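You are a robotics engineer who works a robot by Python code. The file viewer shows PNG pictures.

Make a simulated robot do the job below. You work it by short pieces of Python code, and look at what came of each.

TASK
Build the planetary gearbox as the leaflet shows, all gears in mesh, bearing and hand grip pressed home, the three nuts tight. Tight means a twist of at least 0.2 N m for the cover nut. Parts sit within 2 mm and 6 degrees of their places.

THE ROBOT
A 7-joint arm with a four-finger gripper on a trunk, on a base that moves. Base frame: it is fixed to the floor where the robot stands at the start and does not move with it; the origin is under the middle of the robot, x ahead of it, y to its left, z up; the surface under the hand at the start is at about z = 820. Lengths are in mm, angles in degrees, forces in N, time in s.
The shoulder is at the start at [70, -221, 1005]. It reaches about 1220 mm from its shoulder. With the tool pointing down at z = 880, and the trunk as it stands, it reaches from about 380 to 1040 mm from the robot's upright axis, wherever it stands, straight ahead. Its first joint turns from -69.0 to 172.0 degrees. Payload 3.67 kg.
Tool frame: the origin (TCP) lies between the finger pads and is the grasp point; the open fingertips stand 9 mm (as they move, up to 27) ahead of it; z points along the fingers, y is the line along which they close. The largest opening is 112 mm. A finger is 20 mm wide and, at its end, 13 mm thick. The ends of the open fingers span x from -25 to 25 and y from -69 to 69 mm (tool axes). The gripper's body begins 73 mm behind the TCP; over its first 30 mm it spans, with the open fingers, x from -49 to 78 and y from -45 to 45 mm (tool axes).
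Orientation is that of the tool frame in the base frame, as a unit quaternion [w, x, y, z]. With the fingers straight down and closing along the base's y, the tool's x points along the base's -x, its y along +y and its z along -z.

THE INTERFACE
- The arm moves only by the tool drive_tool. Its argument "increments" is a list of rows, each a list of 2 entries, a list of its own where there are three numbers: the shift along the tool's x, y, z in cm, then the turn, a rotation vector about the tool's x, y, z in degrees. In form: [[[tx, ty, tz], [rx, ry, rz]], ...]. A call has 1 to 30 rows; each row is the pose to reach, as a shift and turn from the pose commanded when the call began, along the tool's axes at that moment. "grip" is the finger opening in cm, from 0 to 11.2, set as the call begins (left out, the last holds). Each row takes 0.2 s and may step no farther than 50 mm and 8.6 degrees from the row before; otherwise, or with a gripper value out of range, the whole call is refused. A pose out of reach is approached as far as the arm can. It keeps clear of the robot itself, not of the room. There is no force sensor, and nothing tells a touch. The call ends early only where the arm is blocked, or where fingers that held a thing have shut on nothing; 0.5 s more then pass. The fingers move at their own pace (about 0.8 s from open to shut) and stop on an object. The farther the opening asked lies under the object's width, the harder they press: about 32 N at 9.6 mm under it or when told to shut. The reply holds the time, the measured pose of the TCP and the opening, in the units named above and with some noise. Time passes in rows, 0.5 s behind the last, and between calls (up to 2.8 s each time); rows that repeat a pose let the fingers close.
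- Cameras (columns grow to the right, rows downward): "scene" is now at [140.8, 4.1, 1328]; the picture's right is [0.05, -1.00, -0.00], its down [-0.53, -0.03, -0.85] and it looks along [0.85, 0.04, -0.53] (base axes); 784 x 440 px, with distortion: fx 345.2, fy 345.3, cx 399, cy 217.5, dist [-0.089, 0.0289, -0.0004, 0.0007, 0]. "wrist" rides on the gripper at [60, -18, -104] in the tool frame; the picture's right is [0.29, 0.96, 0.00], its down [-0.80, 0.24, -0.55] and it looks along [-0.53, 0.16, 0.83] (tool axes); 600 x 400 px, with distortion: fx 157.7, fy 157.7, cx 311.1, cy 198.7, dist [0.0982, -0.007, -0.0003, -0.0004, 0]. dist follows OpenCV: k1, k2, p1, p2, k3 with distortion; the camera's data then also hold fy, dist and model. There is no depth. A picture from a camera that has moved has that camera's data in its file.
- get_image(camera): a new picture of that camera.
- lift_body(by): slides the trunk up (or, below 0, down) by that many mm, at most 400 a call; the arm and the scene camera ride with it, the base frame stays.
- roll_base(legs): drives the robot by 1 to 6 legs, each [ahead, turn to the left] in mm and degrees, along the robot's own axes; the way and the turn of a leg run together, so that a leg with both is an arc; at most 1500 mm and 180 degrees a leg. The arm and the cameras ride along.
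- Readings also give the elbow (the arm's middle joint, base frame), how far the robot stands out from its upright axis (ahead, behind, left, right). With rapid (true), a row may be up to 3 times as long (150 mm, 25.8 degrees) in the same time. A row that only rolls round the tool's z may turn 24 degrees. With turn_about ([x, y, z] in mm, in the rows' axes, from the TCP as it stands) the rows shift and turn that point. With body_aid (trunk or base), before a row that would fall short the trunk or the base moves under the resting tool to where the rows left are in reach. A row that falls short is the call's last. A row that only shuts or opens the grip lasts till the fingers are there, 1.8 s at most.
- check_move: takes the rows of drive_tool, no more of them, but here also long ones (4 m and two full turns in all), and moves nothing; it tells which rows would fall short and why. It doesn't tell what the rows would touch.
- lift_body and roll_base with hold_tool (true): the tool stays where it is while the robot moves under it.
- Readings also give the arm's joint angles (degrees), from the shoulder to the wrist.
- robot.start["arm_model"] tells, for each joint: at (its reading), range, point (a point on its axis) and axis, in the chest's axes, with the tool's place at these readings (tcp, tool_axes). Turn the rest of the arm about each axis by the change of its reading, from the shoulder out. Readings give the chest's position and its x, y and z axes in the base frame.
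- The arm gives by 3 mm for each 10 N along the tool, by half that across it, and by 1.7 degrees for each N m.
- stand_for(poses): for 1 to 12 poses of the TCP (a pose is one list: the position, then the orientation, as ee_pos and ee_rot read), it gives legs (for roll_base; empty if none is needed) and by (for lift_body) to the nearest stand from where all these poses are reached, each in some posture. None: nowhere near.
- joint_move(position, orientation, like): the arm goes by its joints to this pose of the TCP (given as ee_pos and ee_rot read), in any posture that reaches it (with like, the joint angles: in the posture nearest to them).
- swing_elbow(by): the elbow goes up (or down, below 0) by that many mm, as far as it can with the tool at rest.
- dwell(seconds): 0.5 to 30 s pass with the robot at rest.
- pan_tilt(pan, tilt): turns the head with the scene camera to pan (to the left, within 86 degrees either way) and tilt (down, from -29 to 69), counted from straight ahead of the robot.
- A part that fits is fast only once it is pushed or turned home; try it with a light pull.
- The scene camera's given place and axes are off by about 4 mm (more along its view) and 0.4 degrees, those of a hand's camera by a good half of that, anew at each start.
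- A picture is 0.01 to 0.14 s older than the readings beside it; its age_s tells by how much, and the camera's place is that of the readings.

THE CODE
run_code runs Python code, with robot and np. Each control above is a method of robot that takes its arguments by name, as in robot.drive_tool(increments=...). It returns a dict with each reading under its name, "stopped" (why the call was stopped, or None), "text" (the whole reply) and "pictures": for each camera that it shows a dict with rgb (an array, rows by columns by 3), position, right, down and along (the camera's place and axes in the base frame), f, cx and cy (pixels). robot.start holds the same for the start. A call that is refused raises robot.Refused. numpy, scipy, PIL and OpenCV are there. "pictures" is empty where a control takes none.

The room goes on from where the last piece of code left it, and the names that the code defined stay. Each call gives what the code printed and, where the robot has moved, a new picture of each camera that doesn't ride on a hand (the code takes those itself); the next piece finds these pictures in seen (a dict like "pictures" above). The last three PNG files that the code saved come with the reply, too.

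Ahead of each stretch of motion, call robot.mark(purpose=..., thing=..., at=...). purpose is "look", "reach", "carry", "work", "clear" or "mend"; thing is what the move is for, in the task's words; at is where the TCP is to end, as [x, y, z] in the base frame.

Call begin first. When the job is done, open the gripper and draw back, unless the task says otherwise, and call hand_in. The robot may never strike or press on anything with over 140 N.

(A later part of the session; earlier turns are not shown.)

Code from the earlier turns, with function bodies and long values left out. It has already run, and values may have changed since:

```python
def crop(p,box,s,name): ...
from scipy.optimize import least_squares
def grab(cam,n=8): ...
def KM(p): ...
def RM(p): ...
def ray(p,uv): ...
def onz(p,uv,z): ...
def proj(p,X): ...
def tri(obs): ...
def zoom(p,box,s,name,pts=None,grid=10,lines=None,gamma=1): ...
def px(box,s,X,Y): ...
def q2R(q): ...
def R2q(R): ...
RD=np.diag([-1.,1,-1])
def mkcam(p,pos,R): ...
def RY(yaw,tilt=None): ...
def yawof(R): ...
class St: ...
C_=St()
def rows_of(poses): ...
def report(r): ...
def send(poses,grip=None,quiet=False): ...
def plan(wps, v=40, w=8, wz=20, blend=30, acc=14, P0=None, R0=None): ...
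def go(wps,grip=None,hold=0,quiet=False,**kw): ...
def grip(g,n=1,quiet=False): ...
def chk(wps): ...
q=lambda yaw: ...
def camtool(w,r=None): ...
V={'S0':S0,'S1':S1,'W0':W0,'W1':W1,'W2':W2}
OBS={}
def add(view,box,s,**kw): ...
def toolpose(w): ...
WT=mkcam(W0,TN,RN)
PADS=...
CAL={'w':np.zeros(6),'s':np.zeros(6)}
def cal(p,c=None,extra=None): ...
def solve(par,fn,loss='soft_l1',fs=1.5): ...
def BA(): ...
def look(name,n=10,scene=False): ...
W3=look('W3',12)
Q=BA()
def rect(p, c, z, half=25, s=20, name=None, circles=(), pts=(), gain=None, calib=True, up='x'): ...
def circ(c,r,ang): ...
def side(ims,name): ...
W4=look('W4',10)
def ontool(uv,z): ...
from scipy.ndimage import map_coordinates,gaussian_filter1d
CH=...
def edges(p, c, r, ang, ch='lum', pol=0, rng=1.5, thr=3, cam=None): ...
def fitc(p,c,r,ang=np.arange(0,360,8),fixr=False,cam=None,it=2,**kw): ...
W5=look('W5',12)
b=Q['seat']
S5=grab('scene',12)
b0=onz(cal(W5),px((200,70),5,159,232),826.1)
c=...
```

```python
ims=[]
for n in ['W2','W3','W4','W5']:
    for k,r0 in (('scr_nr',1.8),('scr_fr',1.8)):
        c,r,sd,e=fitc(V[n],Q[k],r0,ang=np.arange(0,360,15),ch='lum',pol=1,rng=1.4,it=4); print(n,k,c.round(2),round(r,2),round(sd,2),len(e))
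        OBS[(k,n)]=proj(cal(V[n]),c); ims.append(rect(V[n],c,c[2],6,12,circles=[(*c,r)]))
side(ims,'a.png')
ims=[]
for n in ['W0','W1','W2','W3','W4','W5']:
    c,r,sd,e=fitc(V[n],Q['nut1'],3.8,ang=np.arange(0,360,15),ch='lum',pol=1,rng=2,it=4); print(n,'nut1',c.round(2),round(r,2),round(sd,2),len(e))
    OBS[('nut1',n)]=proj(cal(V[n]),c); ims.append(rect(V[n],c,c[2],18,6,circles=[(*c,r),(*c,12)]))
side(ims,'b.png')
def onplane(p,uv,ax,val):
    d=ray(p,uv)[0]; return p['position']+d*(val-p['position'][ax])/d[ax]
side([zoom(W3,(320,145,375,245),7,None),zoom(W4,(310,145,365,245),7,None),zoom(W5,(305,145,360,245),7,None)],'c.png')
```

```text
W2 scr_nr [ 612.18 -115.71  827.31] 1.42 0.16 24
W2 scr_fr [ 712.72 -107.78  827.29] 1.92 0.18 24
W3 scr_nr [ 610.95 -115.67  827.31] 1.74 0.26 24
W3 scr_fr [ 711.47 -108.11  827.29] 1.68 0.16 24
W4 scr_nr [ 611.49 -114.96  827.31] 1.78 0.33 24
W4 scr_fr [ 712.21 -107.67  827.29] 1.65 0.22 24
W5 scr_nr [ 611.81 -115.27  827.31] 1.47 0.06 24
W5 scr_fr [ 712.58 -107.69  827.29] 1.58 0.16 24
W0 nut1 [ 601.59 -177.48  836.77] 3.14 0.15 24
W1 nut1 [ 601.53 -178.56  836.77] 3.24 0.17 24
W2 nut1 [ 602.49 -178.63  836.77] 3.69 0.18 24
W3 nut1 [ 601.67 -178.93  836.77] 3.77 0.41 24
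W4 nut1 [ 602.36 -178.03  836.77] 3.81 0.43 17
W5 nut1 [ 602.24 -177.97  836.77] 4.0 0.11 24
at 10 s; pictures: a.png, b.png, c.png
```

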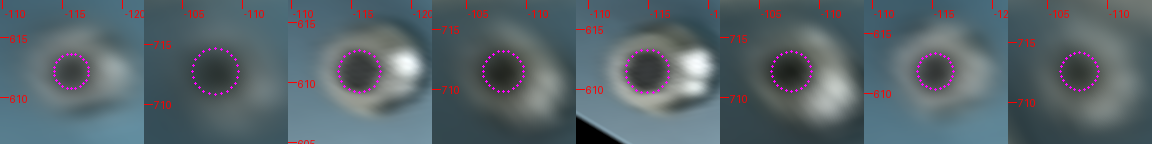

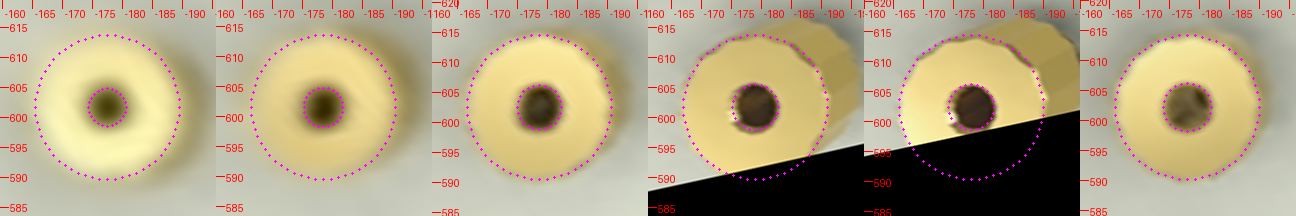

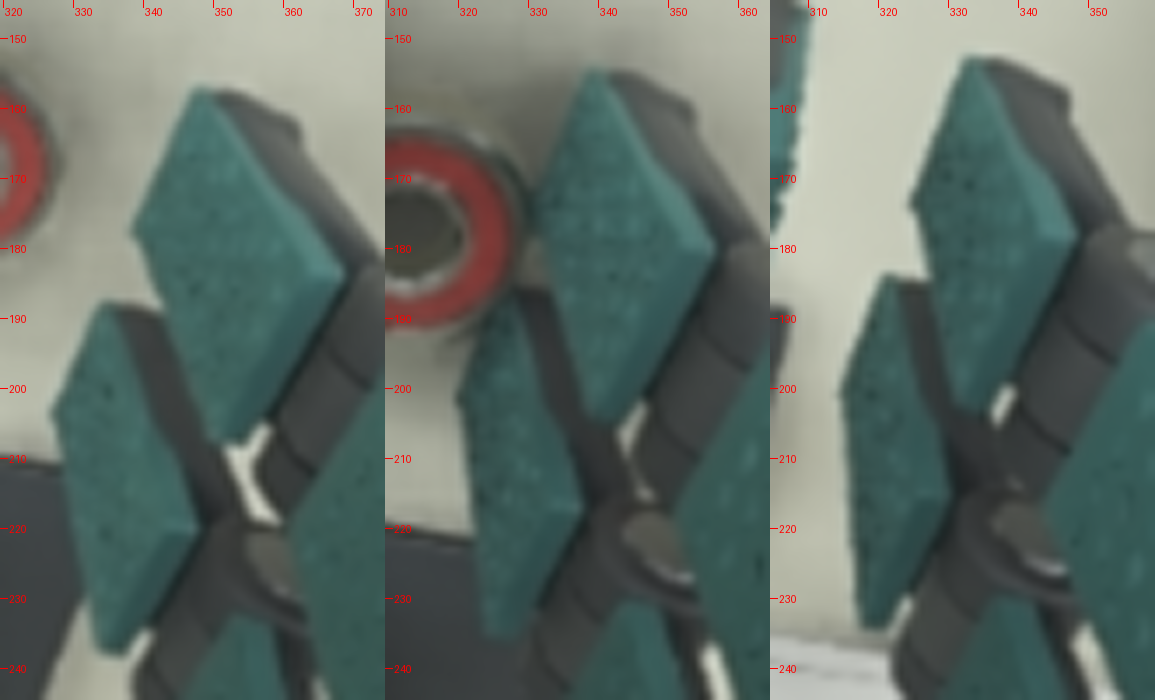

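```python
b=(305,145)
PADS+=[(18.0,25,1,px(b,7,966-770,54)),(18.0,5,1,px(b,7,908-770,202)),(18.0,-5,1,px(b,7,884-770,271)),(18.0,-25,1,px(b,7,839-770,392)),(18.0,25,-1,px((200,70),5,555,379))]
import inspect
def BA(show=True):
    names=sorted({k for k,v in OBS}); VV={v:V[v] for v in V if any(vv==v for k,vv in OBS)}
    par={'w':CAL['w'].copy(),'s':CAL['s'].copy(),'dy':0.}
    for n in names: par[n]=tri([(cal(V[v]),uv) for (k,v),uv in OBS.items() if k==n])[0]
    for g in {p[0] for p in PADS}: par['tip%g'%g]=15.
    for v in VV: par['e'+v]=np.zeros(6)
    def fn(q):
        res=[]
        for v,p in VV.items():
            cam=cal(p,q['w' if p['f']<200 else 's'],q['e'+v])
            ks=[k for (k,vv) in OBS if vv==v]
            res.append((proj(cam,np.array([q[k] for k in ks]))-np.array([OBS[(k,v)] for k in ks]))/np.array([[.12 if k.startswith('bearing') else .25 if k.startswith(('scr','nut')) else .4] for k in ks]))
            res.append(q['e'+v]/np.array([.6,.6,.6,.05,.05,.05])*(1 if p['f']<200 else 2))
        wt=cal(WT,q['w'])
        res.append((proj(wt,np.array([[x,s*(g/2+q['dy']),q['tip%g'%g]] for g,x,s,uv in PADS]))-np.array([p[3] for p in PADS]))/.4)
        res+= [q['w']/np.array([2.5,2.5,4,.25,.25,.25]),q['s']/np.array([4,4,8,.4,.4,.4]),(q['tip112.1']-9)/.5,q['dy']/.3]
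        return res
    q,sd,s=solve(par,fn); CAL['w']=q['w'];CAL['s']=q['s']
    print('rms',np.sqrt(np.mean(s.fun**2)))
    for k in q:
        if show or k in 'ws': print(k,np.round(q[k],2),np.round(sd[k],2) if k[0]!='e' else '')
    return q
Q=BA()
robot.mark(purpose='mend',thing='bearing',at=[687,-309,846])
b=Q['bearing2']
r=go([((b[0],b[1]+5,905),0),((b[0],b[1],866),0)],grip=42)
W6=look('W6',12); S6=grab('scene',8); V['S6']=S6
c,r,sd,e=fitc(W6,b,13,ch='red',pol=-1,rng=2.5,it=3); print(c,r,sd, ontool(proj(cal(W6),c),866-b[2]))
zoom(W6,(0,0,600,400),2,'a.png',grid=50)
```

```text
rms 0.5311220528687303
w [-1.02  0.57  1.53  0.11 -0.16  0.01] [0.26 0.37 0.55 0.1  0.1  0.09]
s [-2.93  1.96 11.29 -0.13 -0.16 -0.13] [1.61 1.85 1.48 0.15 0.13 0.1 ]
dy 0.33 0.14
bearing [ 709.29 -242.86  826.32] [0.5  0.4  0.92]
bearing2 [ 686.81 -309.02  826.16] [0.66 0.73 1.56]
carrier [ 803.56 -242.22  857.14] [1.05 0.61 1.38]
cover_c [749.96 167.14 833.06] [1.06 1.33 1.32]
cover_f [809.05 151.74 830.63] [1.44 1.36 1.56]
cover_l [734.94 222.85 833.75] [1.12 1.46 1.36]
cover_n [708.45 125.92 832.9 ] [0.92 1.17 1.23]
knob [ 622.97 -427.96  839.87] [1.   0.97 1.58]
leaf_br [ 874.46 -342.41  820.99] [1.53 0.88 1.79]
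mat_fl [ 839.38 -189.13  818.69] [1.67 0.68 1.85]
mat_fr [ 852.14 -378.58  820.53] [1.47 0.9  1.8 ]
mat_nl [ 759.41 -195.44  817.91] [0.88 0.58 1.34]
mat_nr [ 773.41 -384.41  819.68] [0.98 0.84 1.3 ]
nut1 [ 602.18 -178.23  836.62] [0.48 0.47 0.88]
nut2 [ 608.07 -367.64  837.22] [0.71 0.63 1.21]
nut3 [534.35 285.29 836.46] [2.99 2.67 3.89]
pl1 [ 928.64 -396.8   830.03] [1.89 1.03 2.01]
pl2 [1021.96 -390.08  830.08] [11.16  1.28 13.4 ]
pl3 [799.9  -12.63 831.1 ] [0.9  0.94 1.09]
plate_nr [ 602.99 -126.48  823.35] [0.6  0.69 1.1 ]
ringF [995.54 232.78 841.21] [24.45  7.49 14.54]
ringL [897.74 271.41 842.96] [17.18  6.98 11.61]
ringR [893.66 165.8  854.75] [19.31  4.94 12.8 ]
scr_fr [ 712.08 -108.01  827.71] [0.62 0.86 1.1 ]
scr_nl [608.39 -15.67 821.8 ] [4.42 0.78 5.3 ]
scr_nr [ 611.57 -115.52  827.68] [0.51 0.58 0.89]
seat [656.9  -62.06 867.55] [0.63 0.74 1.02]
studF_bot [710.75 -86.1  867.59] [0.6  0.73 0.92]
studF_top [709.84 -87.35 918.93] [0.55 0.71 0.8 ]
studL_bot [653.33  -3.55 867.62] [0.69 0.9  1.05]
studL_top [652.93  -3.8  919.12] [0.64 0.85 0.92]
studN_bot [609.75 -94.62 867.59] [0.56 0.7  1.  ]
studN_top [609.5  -94.53 918.6 ] [0.52 0.67 0.88]
suntop [ 811.45 -342.34  881.44] [1.21 0.74 1.55]
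tip112.1 8.96 0.49
tip18 26.68 0.71
tip43.9 26.1 0.69
eS0 [ 0.02  0.01  0.02  0.    0.   -0.  ] 
eS1 [-0.03 -0.01 -0.03 -0.   -0.    0.  ] 
eW0 [ 0.   -0.26 -0.38 -0.04  0.   -0.03] 
eW1 [ 0.02 -0.01  0.28  0.02 -0.01  0.  ] 
eW2 [-0.41  0.2  -0.09  0.04  0.01  0.03] 
eW3 [ 0.68  0.36  0.16 -0.    0.02 -0.03] 
eW4 [-0.01 -0.24  0.04 -0.01 -0.01 -0.01] 
eW5 [-0.17 -0.11  0.02 -0.01 -0.    0.03] 
eS5 [ 0.01  0.02 -0.    0.   -0.    0.  ] 
t 11.8 cmd [ 686.81 -309.02  866.  ] yaw 0.0 | meas [ 686.2 -309.9  865.6] d [-0.6 -0.9 -0.4] drot [0.23 0.11 0.  ] gap 42.0 j [156.2, -4.5, -14.1, 124.8, 17.5, -34.3, -25.9] 
W6 tool by cam [ 685.79 -309.69  865.23] d [-1.02 -0.67 -0.77] drot [ 0.14  0.01 -0.03]
[ 687.05930981 -308.72865731  826.16303424] 12.854845879424847 0.10055693737943157 [-1.60136922  0.97476666 39.83696576]
at 12 s; pictures: scene, a.png
```

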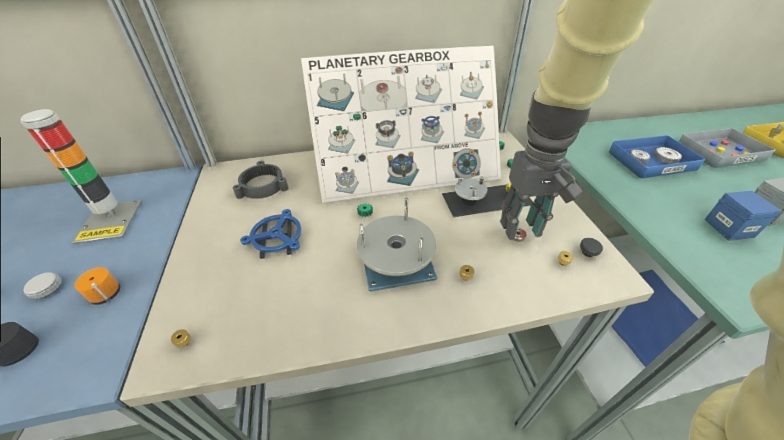

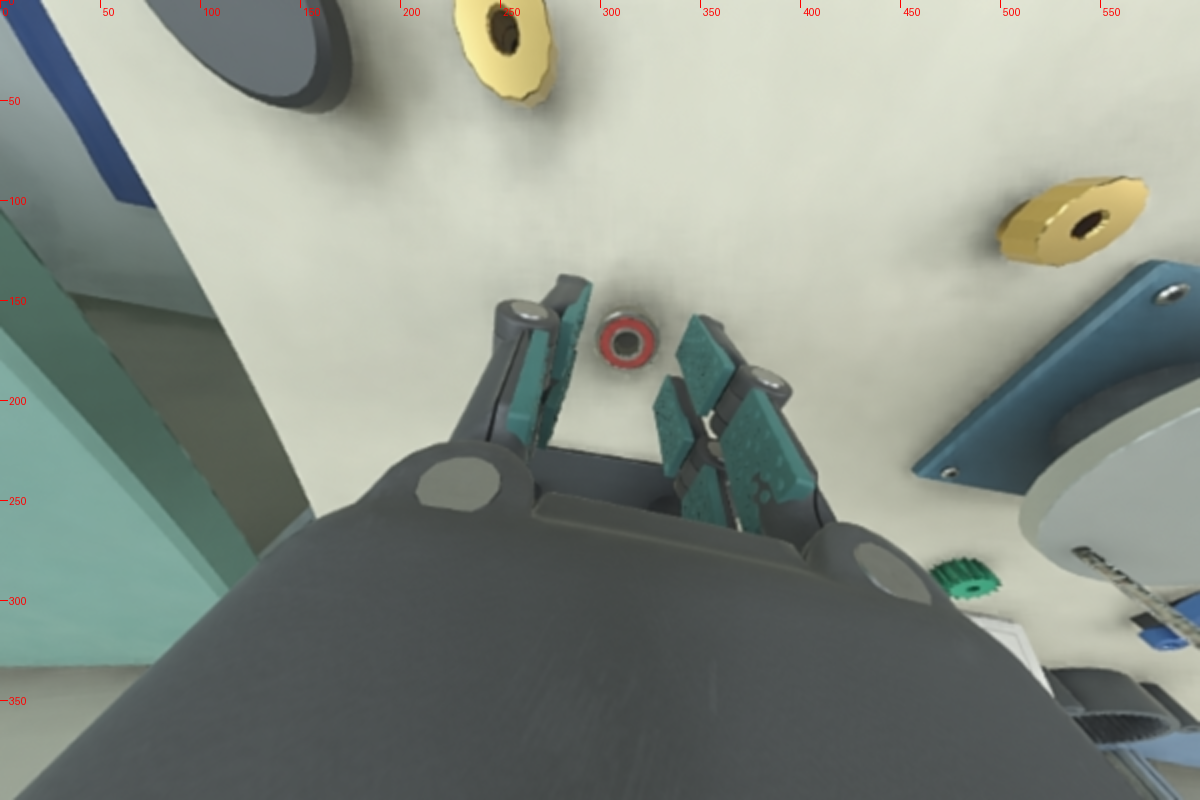

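```python
OBS[('bearing2','W6')]=proj(cal(W6),c)
r=go([((C_.P[0]+1.3,C_.P[1]+1.0,845.6),0)])
r=grip(24,2)
W7=look('W7',8)
c7,r7,sd,e=fitc(W7,c,13,ch='red',pol=-1,rng=2.5,it=3); print(c7,r7,sd,proj(cal(W7),c7), ontool(proj(cal(W7),c7),toolpose(W7)[0][2]-c7[2]))
r=go([(C_.P+[0,0,12],0)],acc=6)
W8=look('W8',8)
c8,r8,sd,e=fitc(W8,c7+[0,0,12],13,ch='red',pol=-1,rng=2.5,it=3); print(c8,r8,sd,proj(cal(W8),c8))
side([zoom(w,(275,130,365,240),7,None) for w in (W7,W8)],'a.png')
```

```text
t 12.8 cmd [ 688.11 -308.02  845.6 ] yaw 0.0 | meas [ 687.9 -308.4  846.4] d [-0.2 -0.4  0.8] drot [0.11 0.   0.  ] gap 42.0 j [154.3, -3.9, -13.6, 125.0, 17.8, -31.9, -25.9] 
t 13.5 cmd [ 688.11 -308.02  845.6 ] yaw 0.0 | meas [ 687.9 -308.8  846.8] d [-0.2 -0.8  1.2] drot [0. 0. 0.] gap 29.4 j [154.4, -3.9, -13.6, 125.0, 17.8, -32.0, -25.9] 
W7 tool by cam [ 686.63 -309.27  847.07] d [-1.47 -1.25  1.47] drot [-0.02  0.03  0.06]
[ 687.63665724 -309.07640161  826.16303424] 13.018702412531178 0.11460721690833059 [312.58778153 179.94726892] [-1.01325392  0.20031627 20.90349722]
t 15.0 cmd [ 688.11 -308.02  857.6 ] yaw 0.0 | meas [ 687.4 -306.7  858.2] d [-0.7  1.3  0.6] drot [0.11 0.   0.  ] gap 29.4 j [155.4, -4.3, -13.7, 124.8, 17.6, -33.2, -25.6] 
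W8 tool by cam [ 686.69 -307.39  857.59] d [-1.42  0.63 -0.01] drot [ 0.05  0.02 -0.07]
[ 686.97424593 -307.40299637  838.16303424] 12.865676192040207 0.11625066050830697 [312.58702258 179.93623639]
at 15 s; pictures: scene, a.png
```

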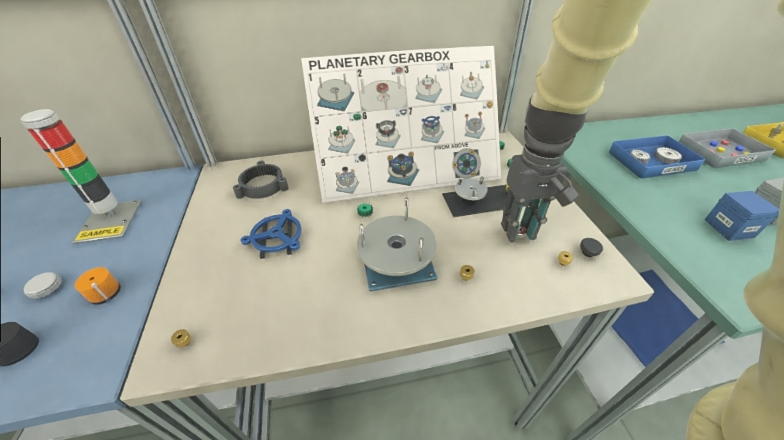

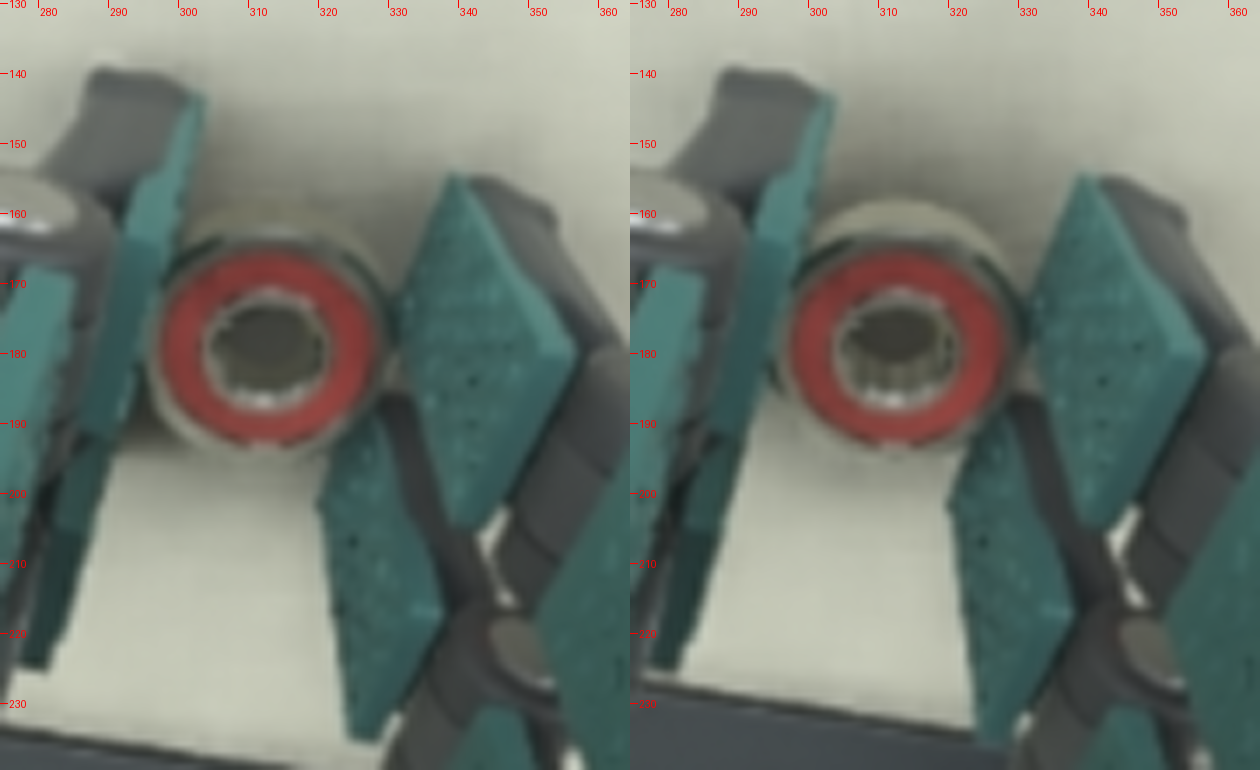

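```python
robot.mark(purpose='carry',thing='bearing',at=[657,-62,895])
r=go([((685,-295,935),0),((658.3,-130,955),0),((658.3,-62.2,950),0)],blend=45,acc=11)
W9=look('W9',12)
zoom(W9,(200,50,440,250),5,'a.png')
b=Q['seat']; rect(W9,b,b[2],80,7,'b.png',circles=[(*b,16),(*b,69)],pts=[Q[k] for k in Q if k.startswith('stud')])
```

```text
t 17.8 cmd [658.3 -62.2 950. ] yaw 0.0 | meas [657.4 -61.6 949. ] d [-0.9  0.6 -1. ] drot [0. 0. 0.] gap 29.4 j [168.1, -8.6, 15.1, 123.6, 7.5, -42.8, 11.2] 
W9 tool by cam [656.04 -60.33 949.12] d [-2.26  1.87 -0.88] drot [ 0.01 -0.01 -0.05]
at 18 s; pictures: scene, a.png, b.png
```

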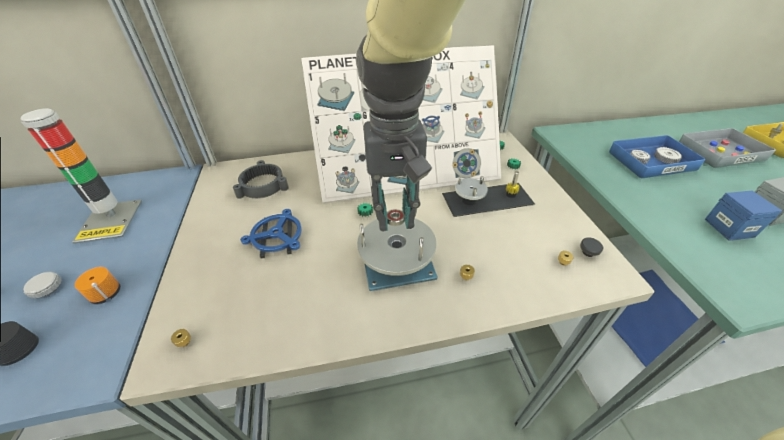

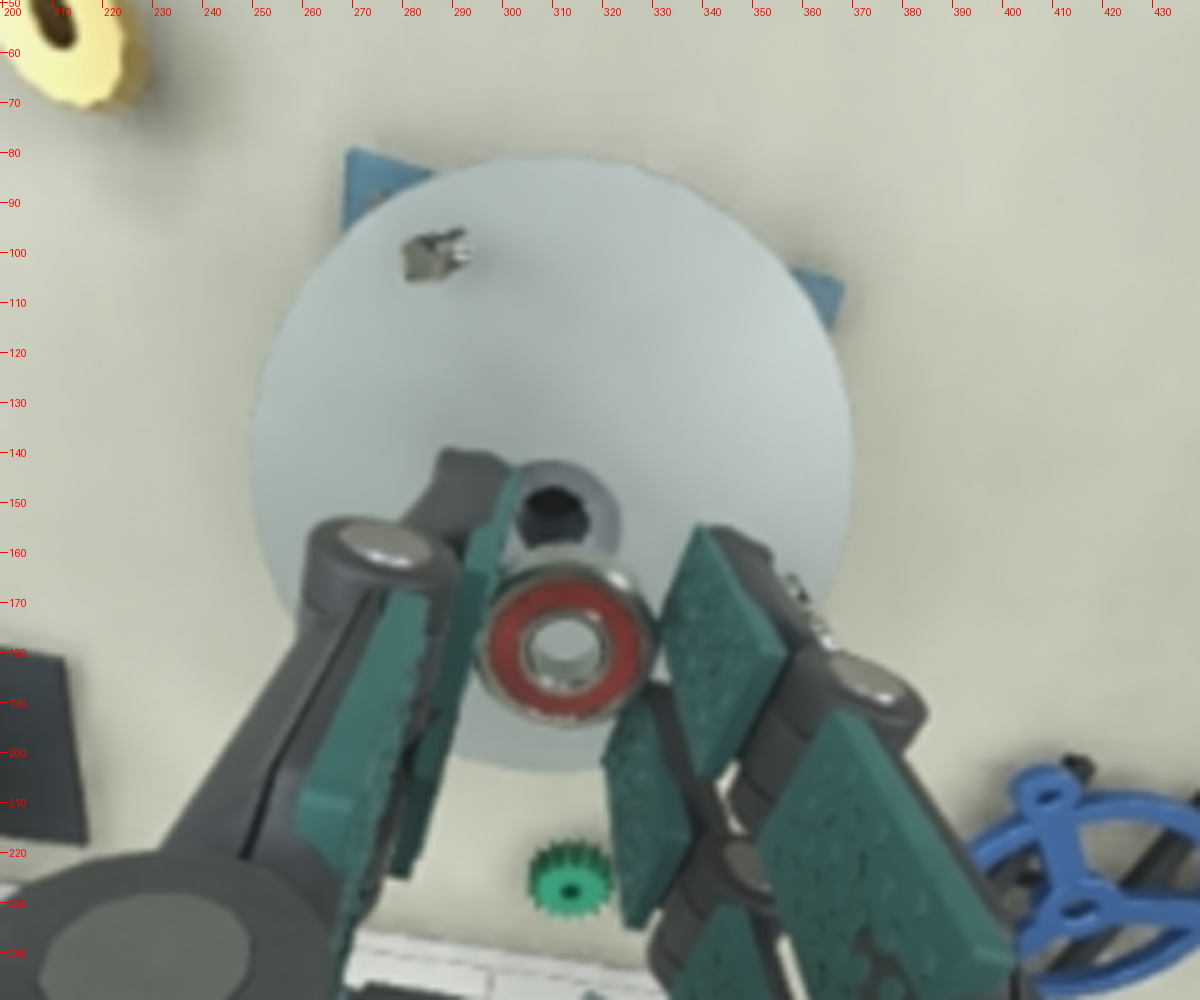

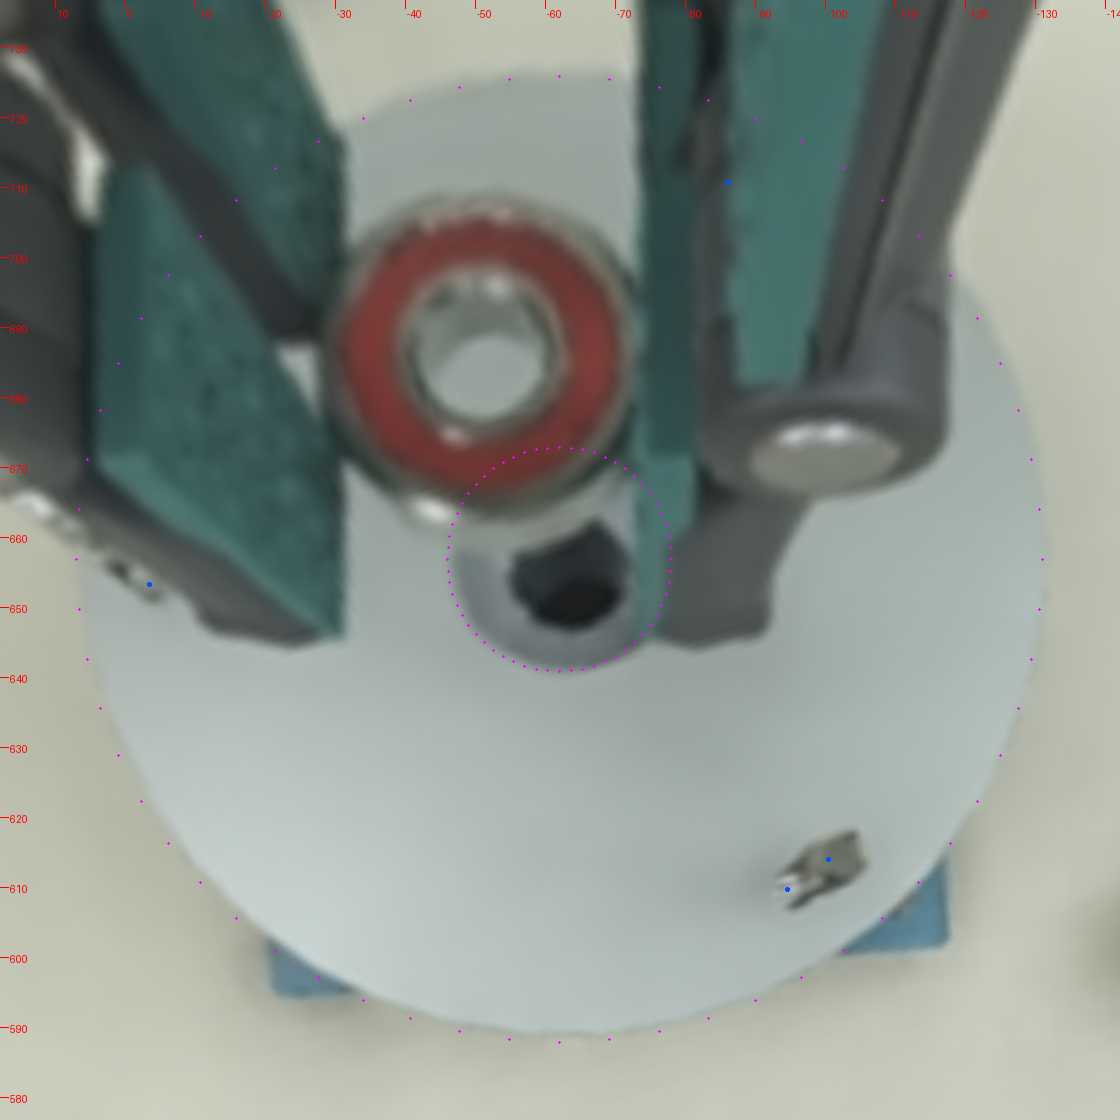

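```python
H=np.array([657.4,-62.4,867.5]); RDISC=68.9
def samp(w,P,cam):
    uv=proj(cam,P); return np.array([map_coordinates(w['rgbf'][...,i],[uv[:,1],uv[:,0]],order=1) for i in range(3)]).T
def discpts(w,c,r,cam,dbg=False):
    ang=np.arange(0,360,2.)
    i1=samp(w,circ(c,r-3,ang),cam); o1=samp(w,circ(c,r+3,ang),cam)
    yi=((i1[:,0]+i1[:,1])/2-i1[:,2])/i1.mean(1).clip(1); yo=((o1[:,0]+o1[:,1])/2-o1[:,2])/o1.mean(1).clip(1)
    ok=(i1.mean(1)>115)&(o1.mean(1)>135)&(yo-yi>0.045)&(np.abs(yi)<.04)
    # only where the top edge is the outline
    d=cam['position'][:2]-c[:2]; ok&=(d[0]*np.cos(np.radians(ang))+d[1]*np.sin(np.radians(ang)))<r
    ok=ok&np.roll(ok,1)&np.roll(ok,-1)
    lum=ok&(o1.mean(1)-i1.mean(1)>10)
    e=[a for a in (edges(w,c,r,ang[lum],ch='lum',pol=1,rng=2,thr=1.5,cam=cam),edges(w,c,r,ang[ok&~lum],ch='yel',pol=1,rng=2,thr=1.5,cam=cam)) if len(a)]
    return np.vstack(e)
def locate(w,show=None,zprior=None):
    cam=cal(w); c=H.copy(); r=RDISC
    for it in range(3):
        e=discpts(w,c,r,cam); P=onz(cam,e,H[2])
        s=least_squares(lambda x:np.hypot(P[:,0]-x[0],P[:,1]-x[1])-x[2],[c[0],c[1],r],loss='soft_l1',f_scale=.15)
        c[:2]=s.x[:2]; r=s.x[2]
    k=RDISC/r; pos=H+(cam['position']-c)*k
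    sh=pos-cam['position']; w['shift']=sh; w['disc']=(c.copy(),r)
    T=toolpose(w)[0]+sh; w['T']=T
    print('disc',c.round(2),'r %.2f sd %.2f n %d'%(r,np.std(s.fun),len(e)),'-> tool',T.round(2),'minus cmd',(T-w['cmd'][0]).round(2))
    if show: zoom(w,(190,40,450,260),4,show,pts=e)
    return T
def fixed(w):
    q=dict(w); q['position']=w['position']+w['shift']; return q
T=locate(W9,'a.png')
print(fitc(W9,H,16,ang=np.arange(100,225,5),pol=1)[:3])
for n in ['W2','W5']:
    V[n].setdefault('cmd',(toolpose(V[n])[0],RD)); locate(V[n])
wt=cal(WT); W9t=dict(W9)
c,r,sd,e=fitc(W9,[-.6,0,20.2],13,ch='red',pol=-1,cam=wt); print('bearing in tool',c,r)
e=edges(W9,[c[0],c[1],28.5],15,np.arange(-50,20,5),pol=0,cam=wt,rng=1.5); 
e=edges(W8,[c[0],c[1],28.5],15,np.arange(-50,30,5),pol=-1,cam=wt,rng=1.5); 
for z in [27,28,29,30]: P=onz(wt,e,z); print(z,np.hypot(P[:,0]-c[0],P[:,1]-c[1]).round(1))
e=edges(W9,c,15,np.arange(130,230,8),pol=1,cam=wt,rng=1.2); P=onz(wt,e,c[2]); print(np.hypot(P[:,0]-c[0],P[:,1]-c[1]).round(1))
```

```text
disc [657.93 -62.67 867.5 ] r 69.06 sd 0.18 n 106 -> tool [655.64 -60.02 948.69] minus cmd [-2.66  2.18 -1.31]
(array([657.69135151, -63.19787753, 867.5       ]), np.float64(16.701600180830315), 0.14215461481351543)
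disc [658.49 -62.43 867.5 ] r 68.95 sd 0.18 n 92 -> tool [ 702.93 -248.43  984.26] minus cmd [-1.08  0.18 -0.16]
disc [658.2 -61.7 867.5] r 68.98 sd 0.21 n 92 -> tool [ 692.33 -208.64  937.95] minus cmd [  35.03 -146.44  -12.05]
bearing in tool [-0.69909776  0.08465809 20.2       ] 12.909428767343481
27 [16.5 16.5 16.7 16.6 16.9 16.7 16.7 16.7 16.7 16.8 16.8 16.7 16.7 16.7
 16.6 16.6]
28 [16.2 16.2 16.4 16.3 16.5 16.4 16.4 16.4 16.4 16.5 16.5 16.4 16.4 16.4
 16.3 16.4]
29 [15.9 16.  16.  15.9 16.2 16.  16.  16.  16.  16.1 16.1 16.  16.1 16.2
 16.1 16.2]
30 [15.6 15.7 15.7 15.6 15.8 15.7 15.7 15.7 15.7 15.8 15.8 15.7 15.8 15.9
 15.8 16. ]
[15.8 15.1 15.6 15.9 15.1 15.3 15.6 15.3 14.2 14.1 15.8 16.1]
at 18 s; pictures: a.png
```

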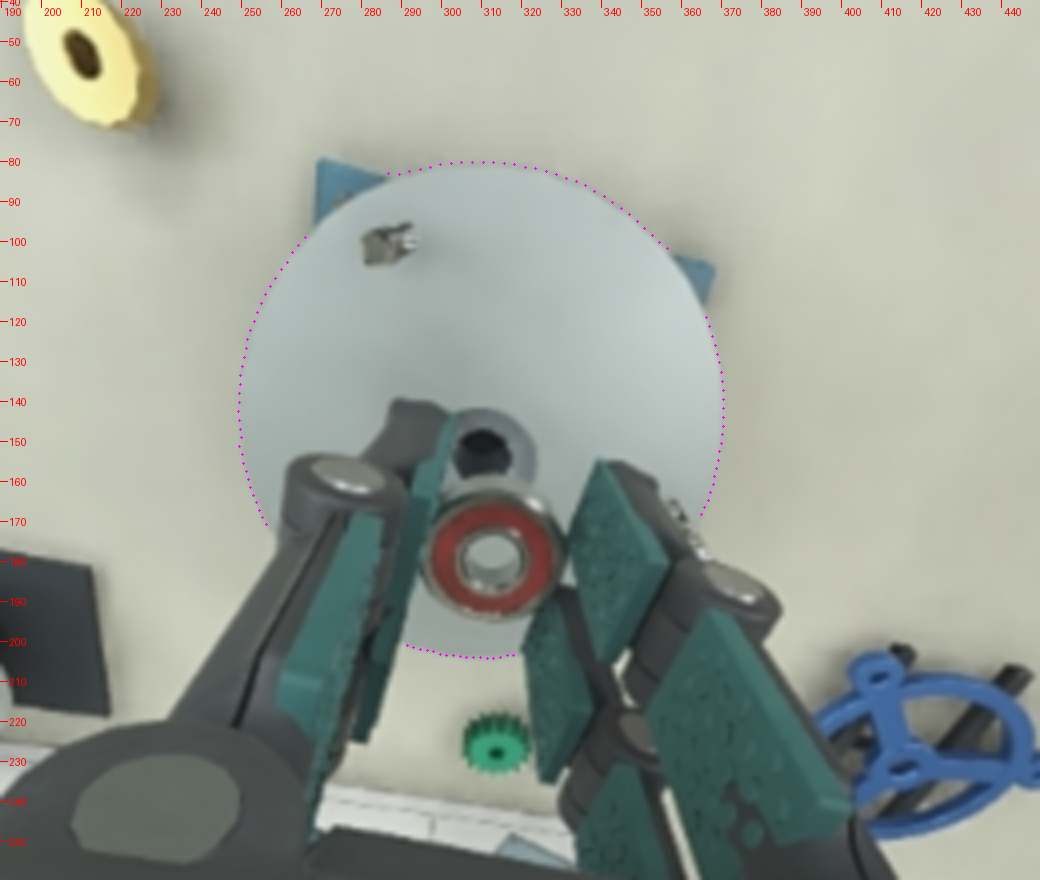

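```python
H=np.array([658.2,-62.3,867.5]); RDISC=69.0
T=locate(W9)
tgt=np.array([657.5,-62.4,900.2])
r=go([(C_.P+(tgt-T)*[1,1,.6],0),(C_.P+tgt-T,0)],acc=9)
W10=look('W10',12); T=locate(W10,'a.png')
rect(W10,W10['disc'][0],H[2],26,18,'b.png',circles=[(*W10['disc'][0],16.7)])
print(fitc(W10,[-.6,0,20.2],13,ch='red',pol=-1,cam=wt)[:3])
```

```text
disc [657.93 -62.66 867.5 ] r 69.06 sd 0.18 n 106 -> tool [656.36 -59.95 948.96] minus cmd [-1.94  2.25 -1.04]
t 19.2 cmd [659.44 -64.65 901.24] yaw 0.0 | meas [657.4 -64.4 902.1] d [-2.   0.3  0.9] drot [0.11 0.   0.  ] gap 29.4 j [163.8, -9.2, 14.8, 125.4, 7.5, -36.8, 10.8] 
W10 tool by cam [656.22 -64.58 902.09] d [-3.23  0.08  0.85] drot [0.07 0.03 0.1 ]
disc [657.6  -62.51 867.5 ] r 69.75 sd 0.16 n 107 -> tool [657.47 -64.14 900.61] minus cmd [-1.98  0.52 -0.63]
(array([-0.66671697,  0.03439847, 20.2       ]), np.float64(12.984577200762814), 0.15900116540608372)
at 19 s; pictures: scene, a.png, b.png
```

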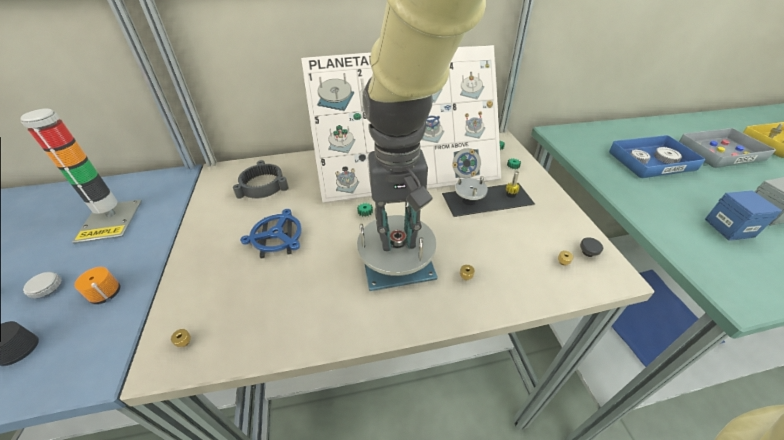

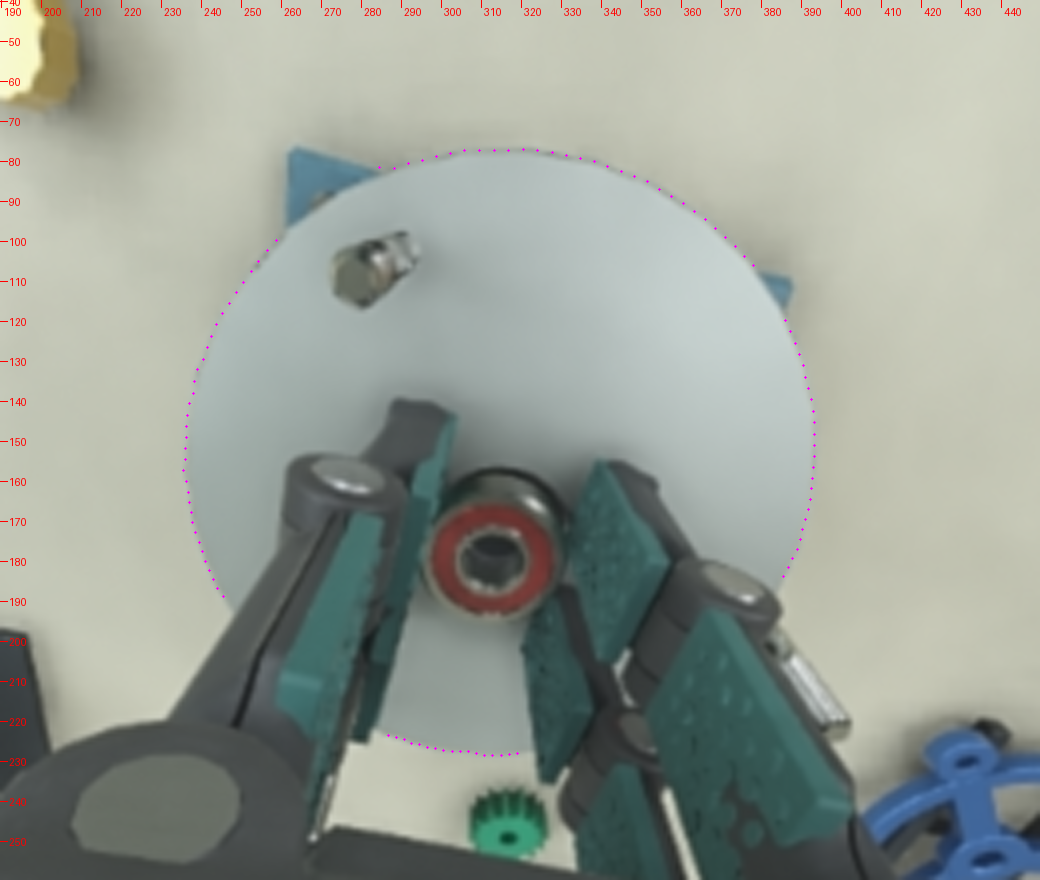

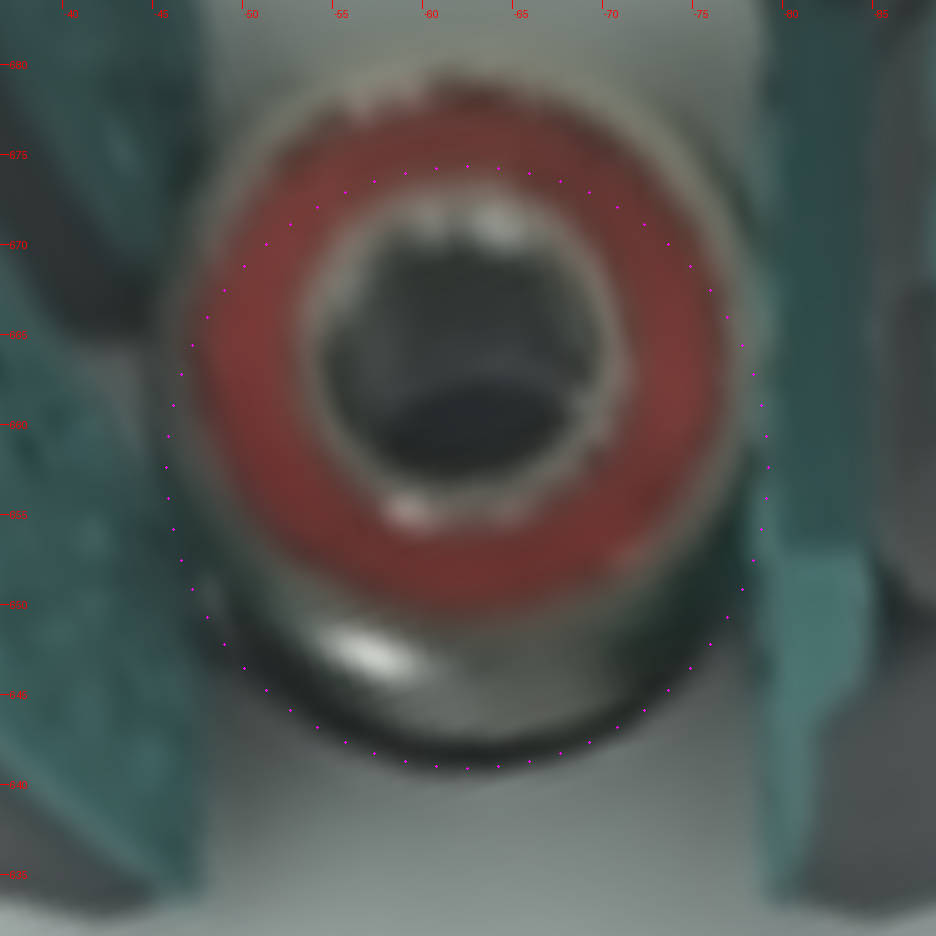

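```python
tgt=np.array([657.5,-62.35,898.0])
r=go([(C_.P+tgt-T,0)])
W11=look('W11',10); T=locate(W11)
rect(W11,W11['disc'][0],H[2],26,18,'b.png',circles=[(*W11['disc'][0],16.7)])
print(fitc(W11,[-.6,0,20.2],13,ch='red',pol=-1,cam=wt)[:3])
```

```text
t 19.7 cmd [659.48 -62.87 898.63] yaw 0.0 | meas [658.6 -62.7 897.8] d [-0.9  0.2 -0.8] drot [0.   0.11 0.  ] gap 29.4 j [163.5, -9.4, 14.9, 125.3, 7.6, -36.6, 10.9] 
W11 tool by cam [657.78 -63.08 899.69] d [-1.7  -0.22  1.06] drot [-0.01  0.1   0.12]
disc [658.58 -62.92 867.5 ] r 69.89 sd 0.14 n 109 -> tool [658.15 -62.22 897.97] minus cmd [-1.33  0.64 -0.67]
(array([-0.69304733,  0.03669765, 20.2       ]), np.float64(12.976551691169995), 0.15746892766674667)
at 20 s; pictures: scene, b.png
```

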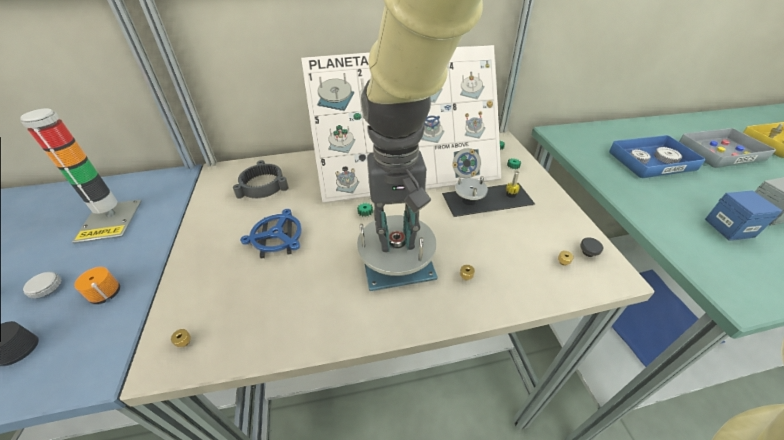

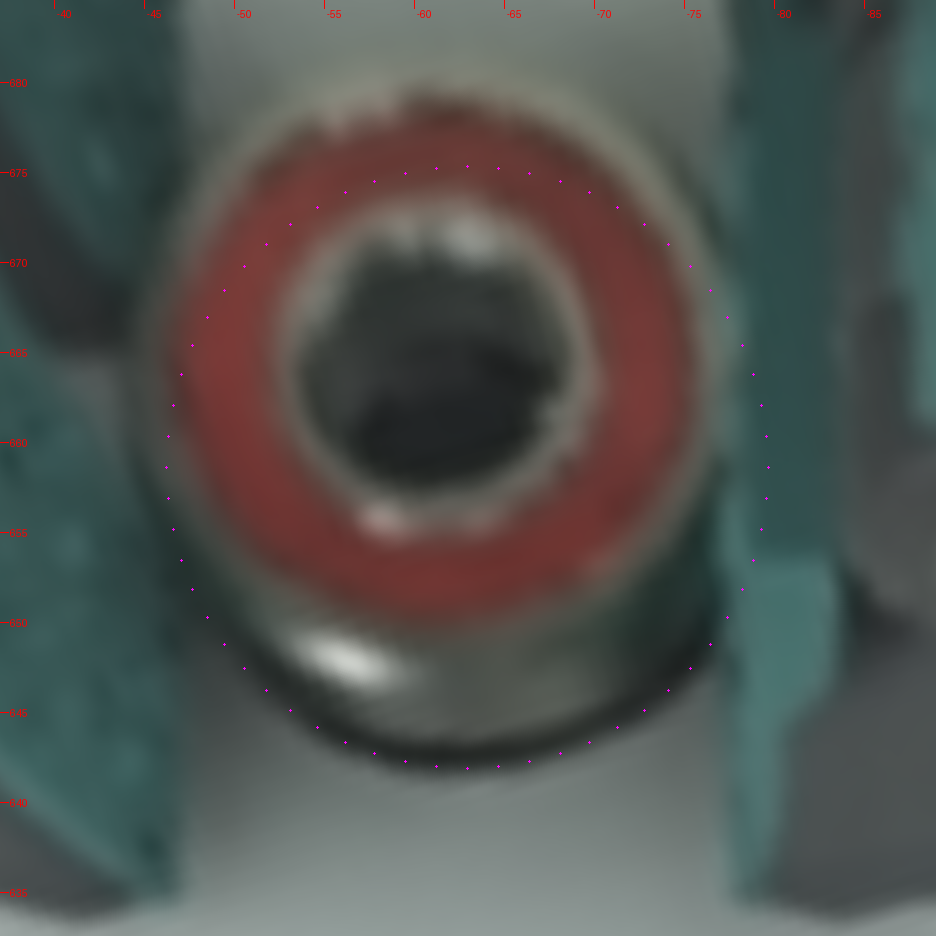

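```python
r=send([(C_.P+[-.6,-.1,-1.2],C_.R),(C_.P+[-.6,-.1,-3],C_.R),(C_.P+[-.6,-.1,-4.3],C_.R)])
W12=look('W12',10); T=locate(W12)
rect(W12,W12['disc'][0],H[2],26,18,'b.png',circles=[(*W12['disc'][0],16.7)],gain=(0,160))
print(fitc(W12,[-.6,0,20.2],13,ch='red',pol=-1,cam=wt)[:3])
```

```text
t 20.4 cmd [658.88 -62.97 894.33] yaw 0.0 | meas [657.7 -63.2 896.3] d [-1.2 -0.2  2. ] drot [ 0.    0.   -0.11] gap 29.4 j [163.4, -9.5, 14.9, 125.4, 7.7, -36.3, 10.9] 
W12 tool by cam [655.3  -63.59 897.03] d [-3.57 -0.62  2.69] drot [-0.01  0.06 -0.06]
disc [656.47 -63.76 867.5 ] r 69.18 sd 0.17 n 109 -> tool [657.18 -62.09 896.69] minus cmd [-1.69  0.88  2.36]
(array([-0.68732113,  0.02576858, 20.2       ]), np.float64(12.985153686034495), 0.14954067276225638)
at 20 s; pictures: scene, b.png
```

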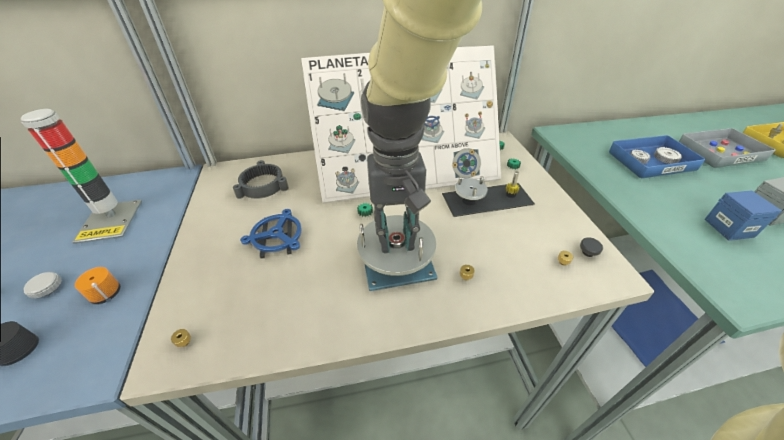

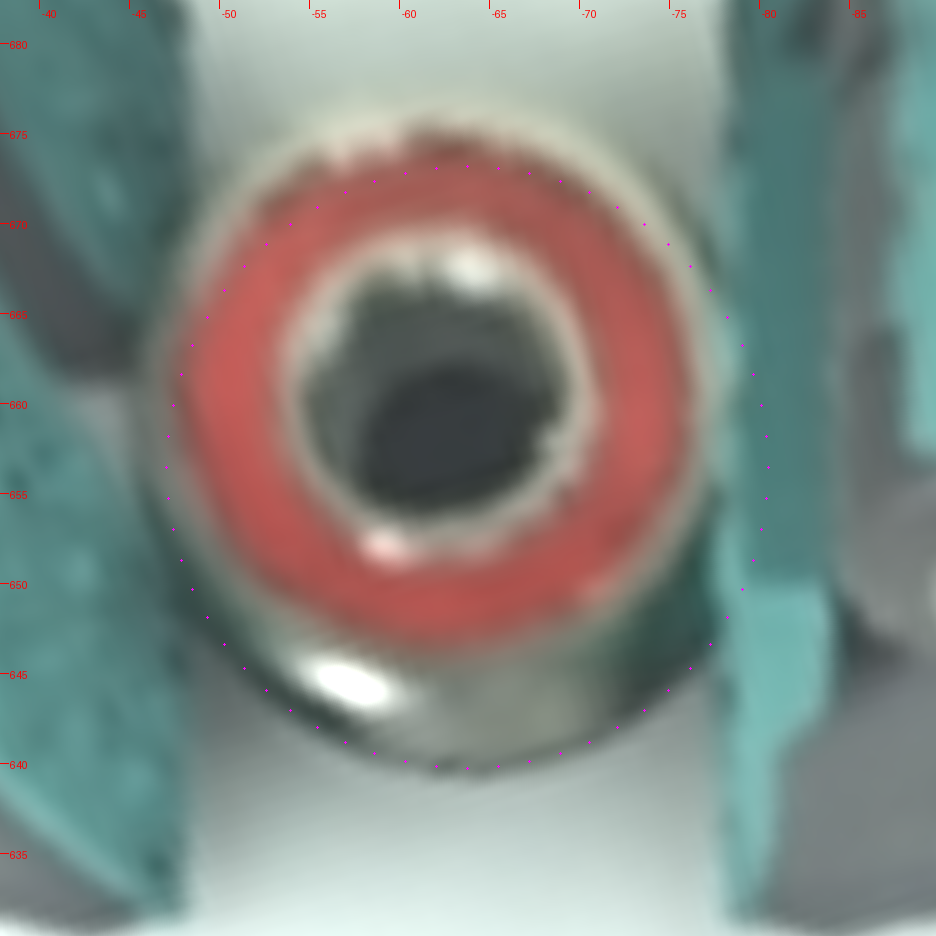

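```python
r=send([(C_.P+[.25,-.05,2.8],C_.R)])
W13=look('W13',10); T=locate(W13)
a=rect(W13,W13['disc'][0],H[2],24,14,None,circles=[(*W13['disc'][0],16.7)],gain=(0,160))
err=T[:2]+[.69,.03]-H[:2]; print(err)
if np.linalg.norm(err)<0.45:
    r=grip(38)
    W14=look('W14',10); T=locate(W14)
    side([a,rect(fixed(W14),H,H[2],24,14,None,circles=[(*H,16.7)],gain=(0,160))],'a.png')
    for z in [867.5,870,873,876]: print(fitc(fixed(W14),[H[0]+(876-z)*.3,H[1],z],13,ch='red',pol=-1,rng=3,it=4)[:3])
else: a.save('a.png')
```

```text
t 20.9 cmd [659.13 -63.02 897.13] yaw 0.0 | meas [658.6 -63.  897.1] d [-0.5  0.  -0. ] drot [ 0.    0.   -0.11] gap 29.4 j [163.4, -9.4, 14.9, 125.4, 7.6, -36.4, 10.9] 
W13 tool by cam [658.06 -63.88 896.64] d [-1.07 -0.87 -0.49] drot [0.06 0.08 0.01]
disc [658.07 -63.7  867.5 ] r 68.96 sd 0.19 n 111 -> tool [658.16 -62.49 896.72] minus cmd [-0.97  0.52 -0.42]
[ 0.646206   -0.16267132]
at 21 s; pictures: scene, a.png
```

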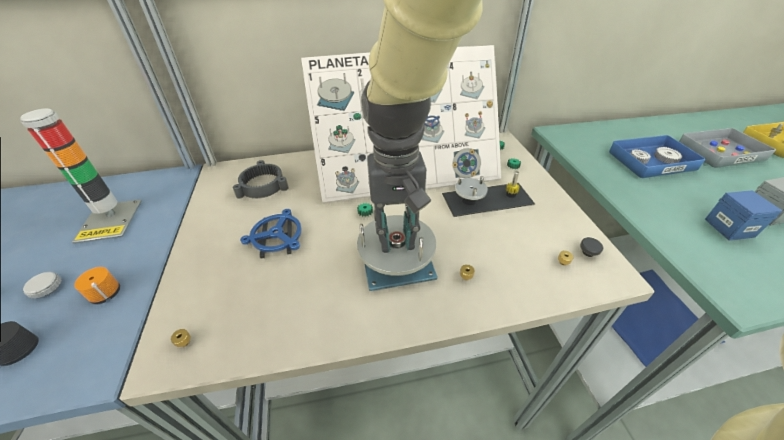

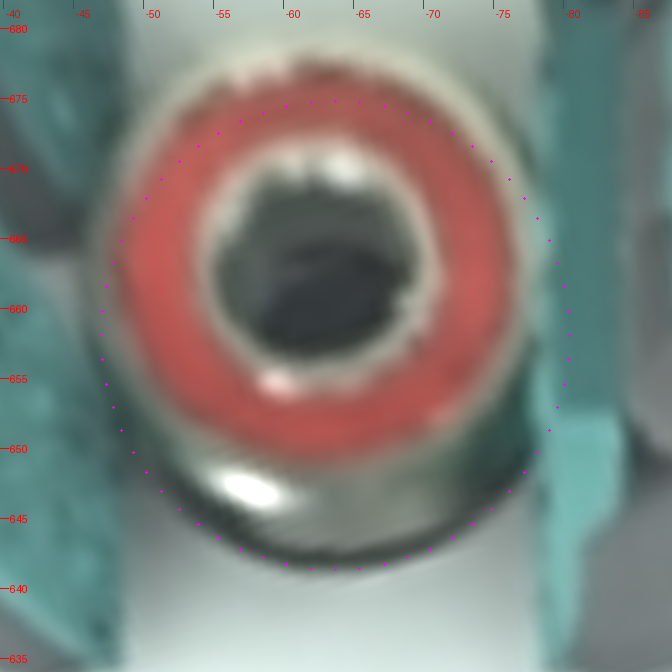

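```python
r=send([(C_.P+[-.5,.1,0.1],C_.R)])
W13b=look('W13b',8); T=locate(W13b)
err=T[:2]+[.69,.03]-H[:2]; print(err)
if np.linalg.norm(err)<0.5:
    r=grip(38)
    W14=look('W14',10); T=locate(W14)
    side([rect(fixed(w),H,H[2],24,14,None,circles=[(*H,16.7)],gain=(0,160)) for w in (W13b,W14)],'a.png')
    for z in [867.5,870,873,876]: print(fitc(fixed(W14),[H[0]+(876-z)*.3,H[1],z],13,ch='red',pol=-1,rng=3,it=4)[:3])
```

```text
t 21.5 cmd [658.63 -62.92 897.23] yaw 0.0 | meas [657.  -63.6 898.4] d [-1.6 -0.7  1.2] drot [0.11 0.   0.  ] gap 29.4 j [163.5, -9.4, 14.9, 125.5, 7.6, -36.4, 10.9] 
W13b tool by cam [656.79 -63.8  897.55] d [-1.84 -0.89  0.32] drot [-0.   -0.05  0.  ]
disc [657.89 -63.57 867.5 ] r 68.99 sd 0.17 n 109 -> tool [657.09 -62.54 897.58] minus cmd [-1.54  0.38  0.34]
[-0.42459781 -0.21012407]
t 22.0 cmd [658.63 -62.92 897.23] yaw 0.0 | meas [657.3 -63.7 898. ] d [-1.3 -0.8  0.8] drot [0.11 0.   0.  ] gap 38.0 j [163.5, -9.3, 14.9, 125.5, 7.6, -36.4, 10.9] 
W14 tool by cam [657.01 -63.89 897.21] d [-1.61 -0.97 -0.02] drot [ 0.01 -0.01  0.  ]
disc [657.77 -63.55 867.5 ] r 68.98 sd 0.16 n 111 -> tool [657.42 -62.64 897.25] minus cmd [-1.2   0.27  0.02]
(array([659.53904329, -61.68420318, 867.5       ]), np.float64(13.117489475491078), 0.112469818378963)
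(array([658.39857599, -62.0524381 , 870.        ]), np.float64(12.870874996713146), 0.11080941694775619)
(array([657.0284367 , -62.49577951, 873.        ]), np.float64(12.57038306744152), 0.10384672040025872)
(array([655.66102839, -62.93361193, 876.        ]), np.float64(12.27727664701621), 0.09954727247566061)
at 22 s; pictures: scene, a.png
```

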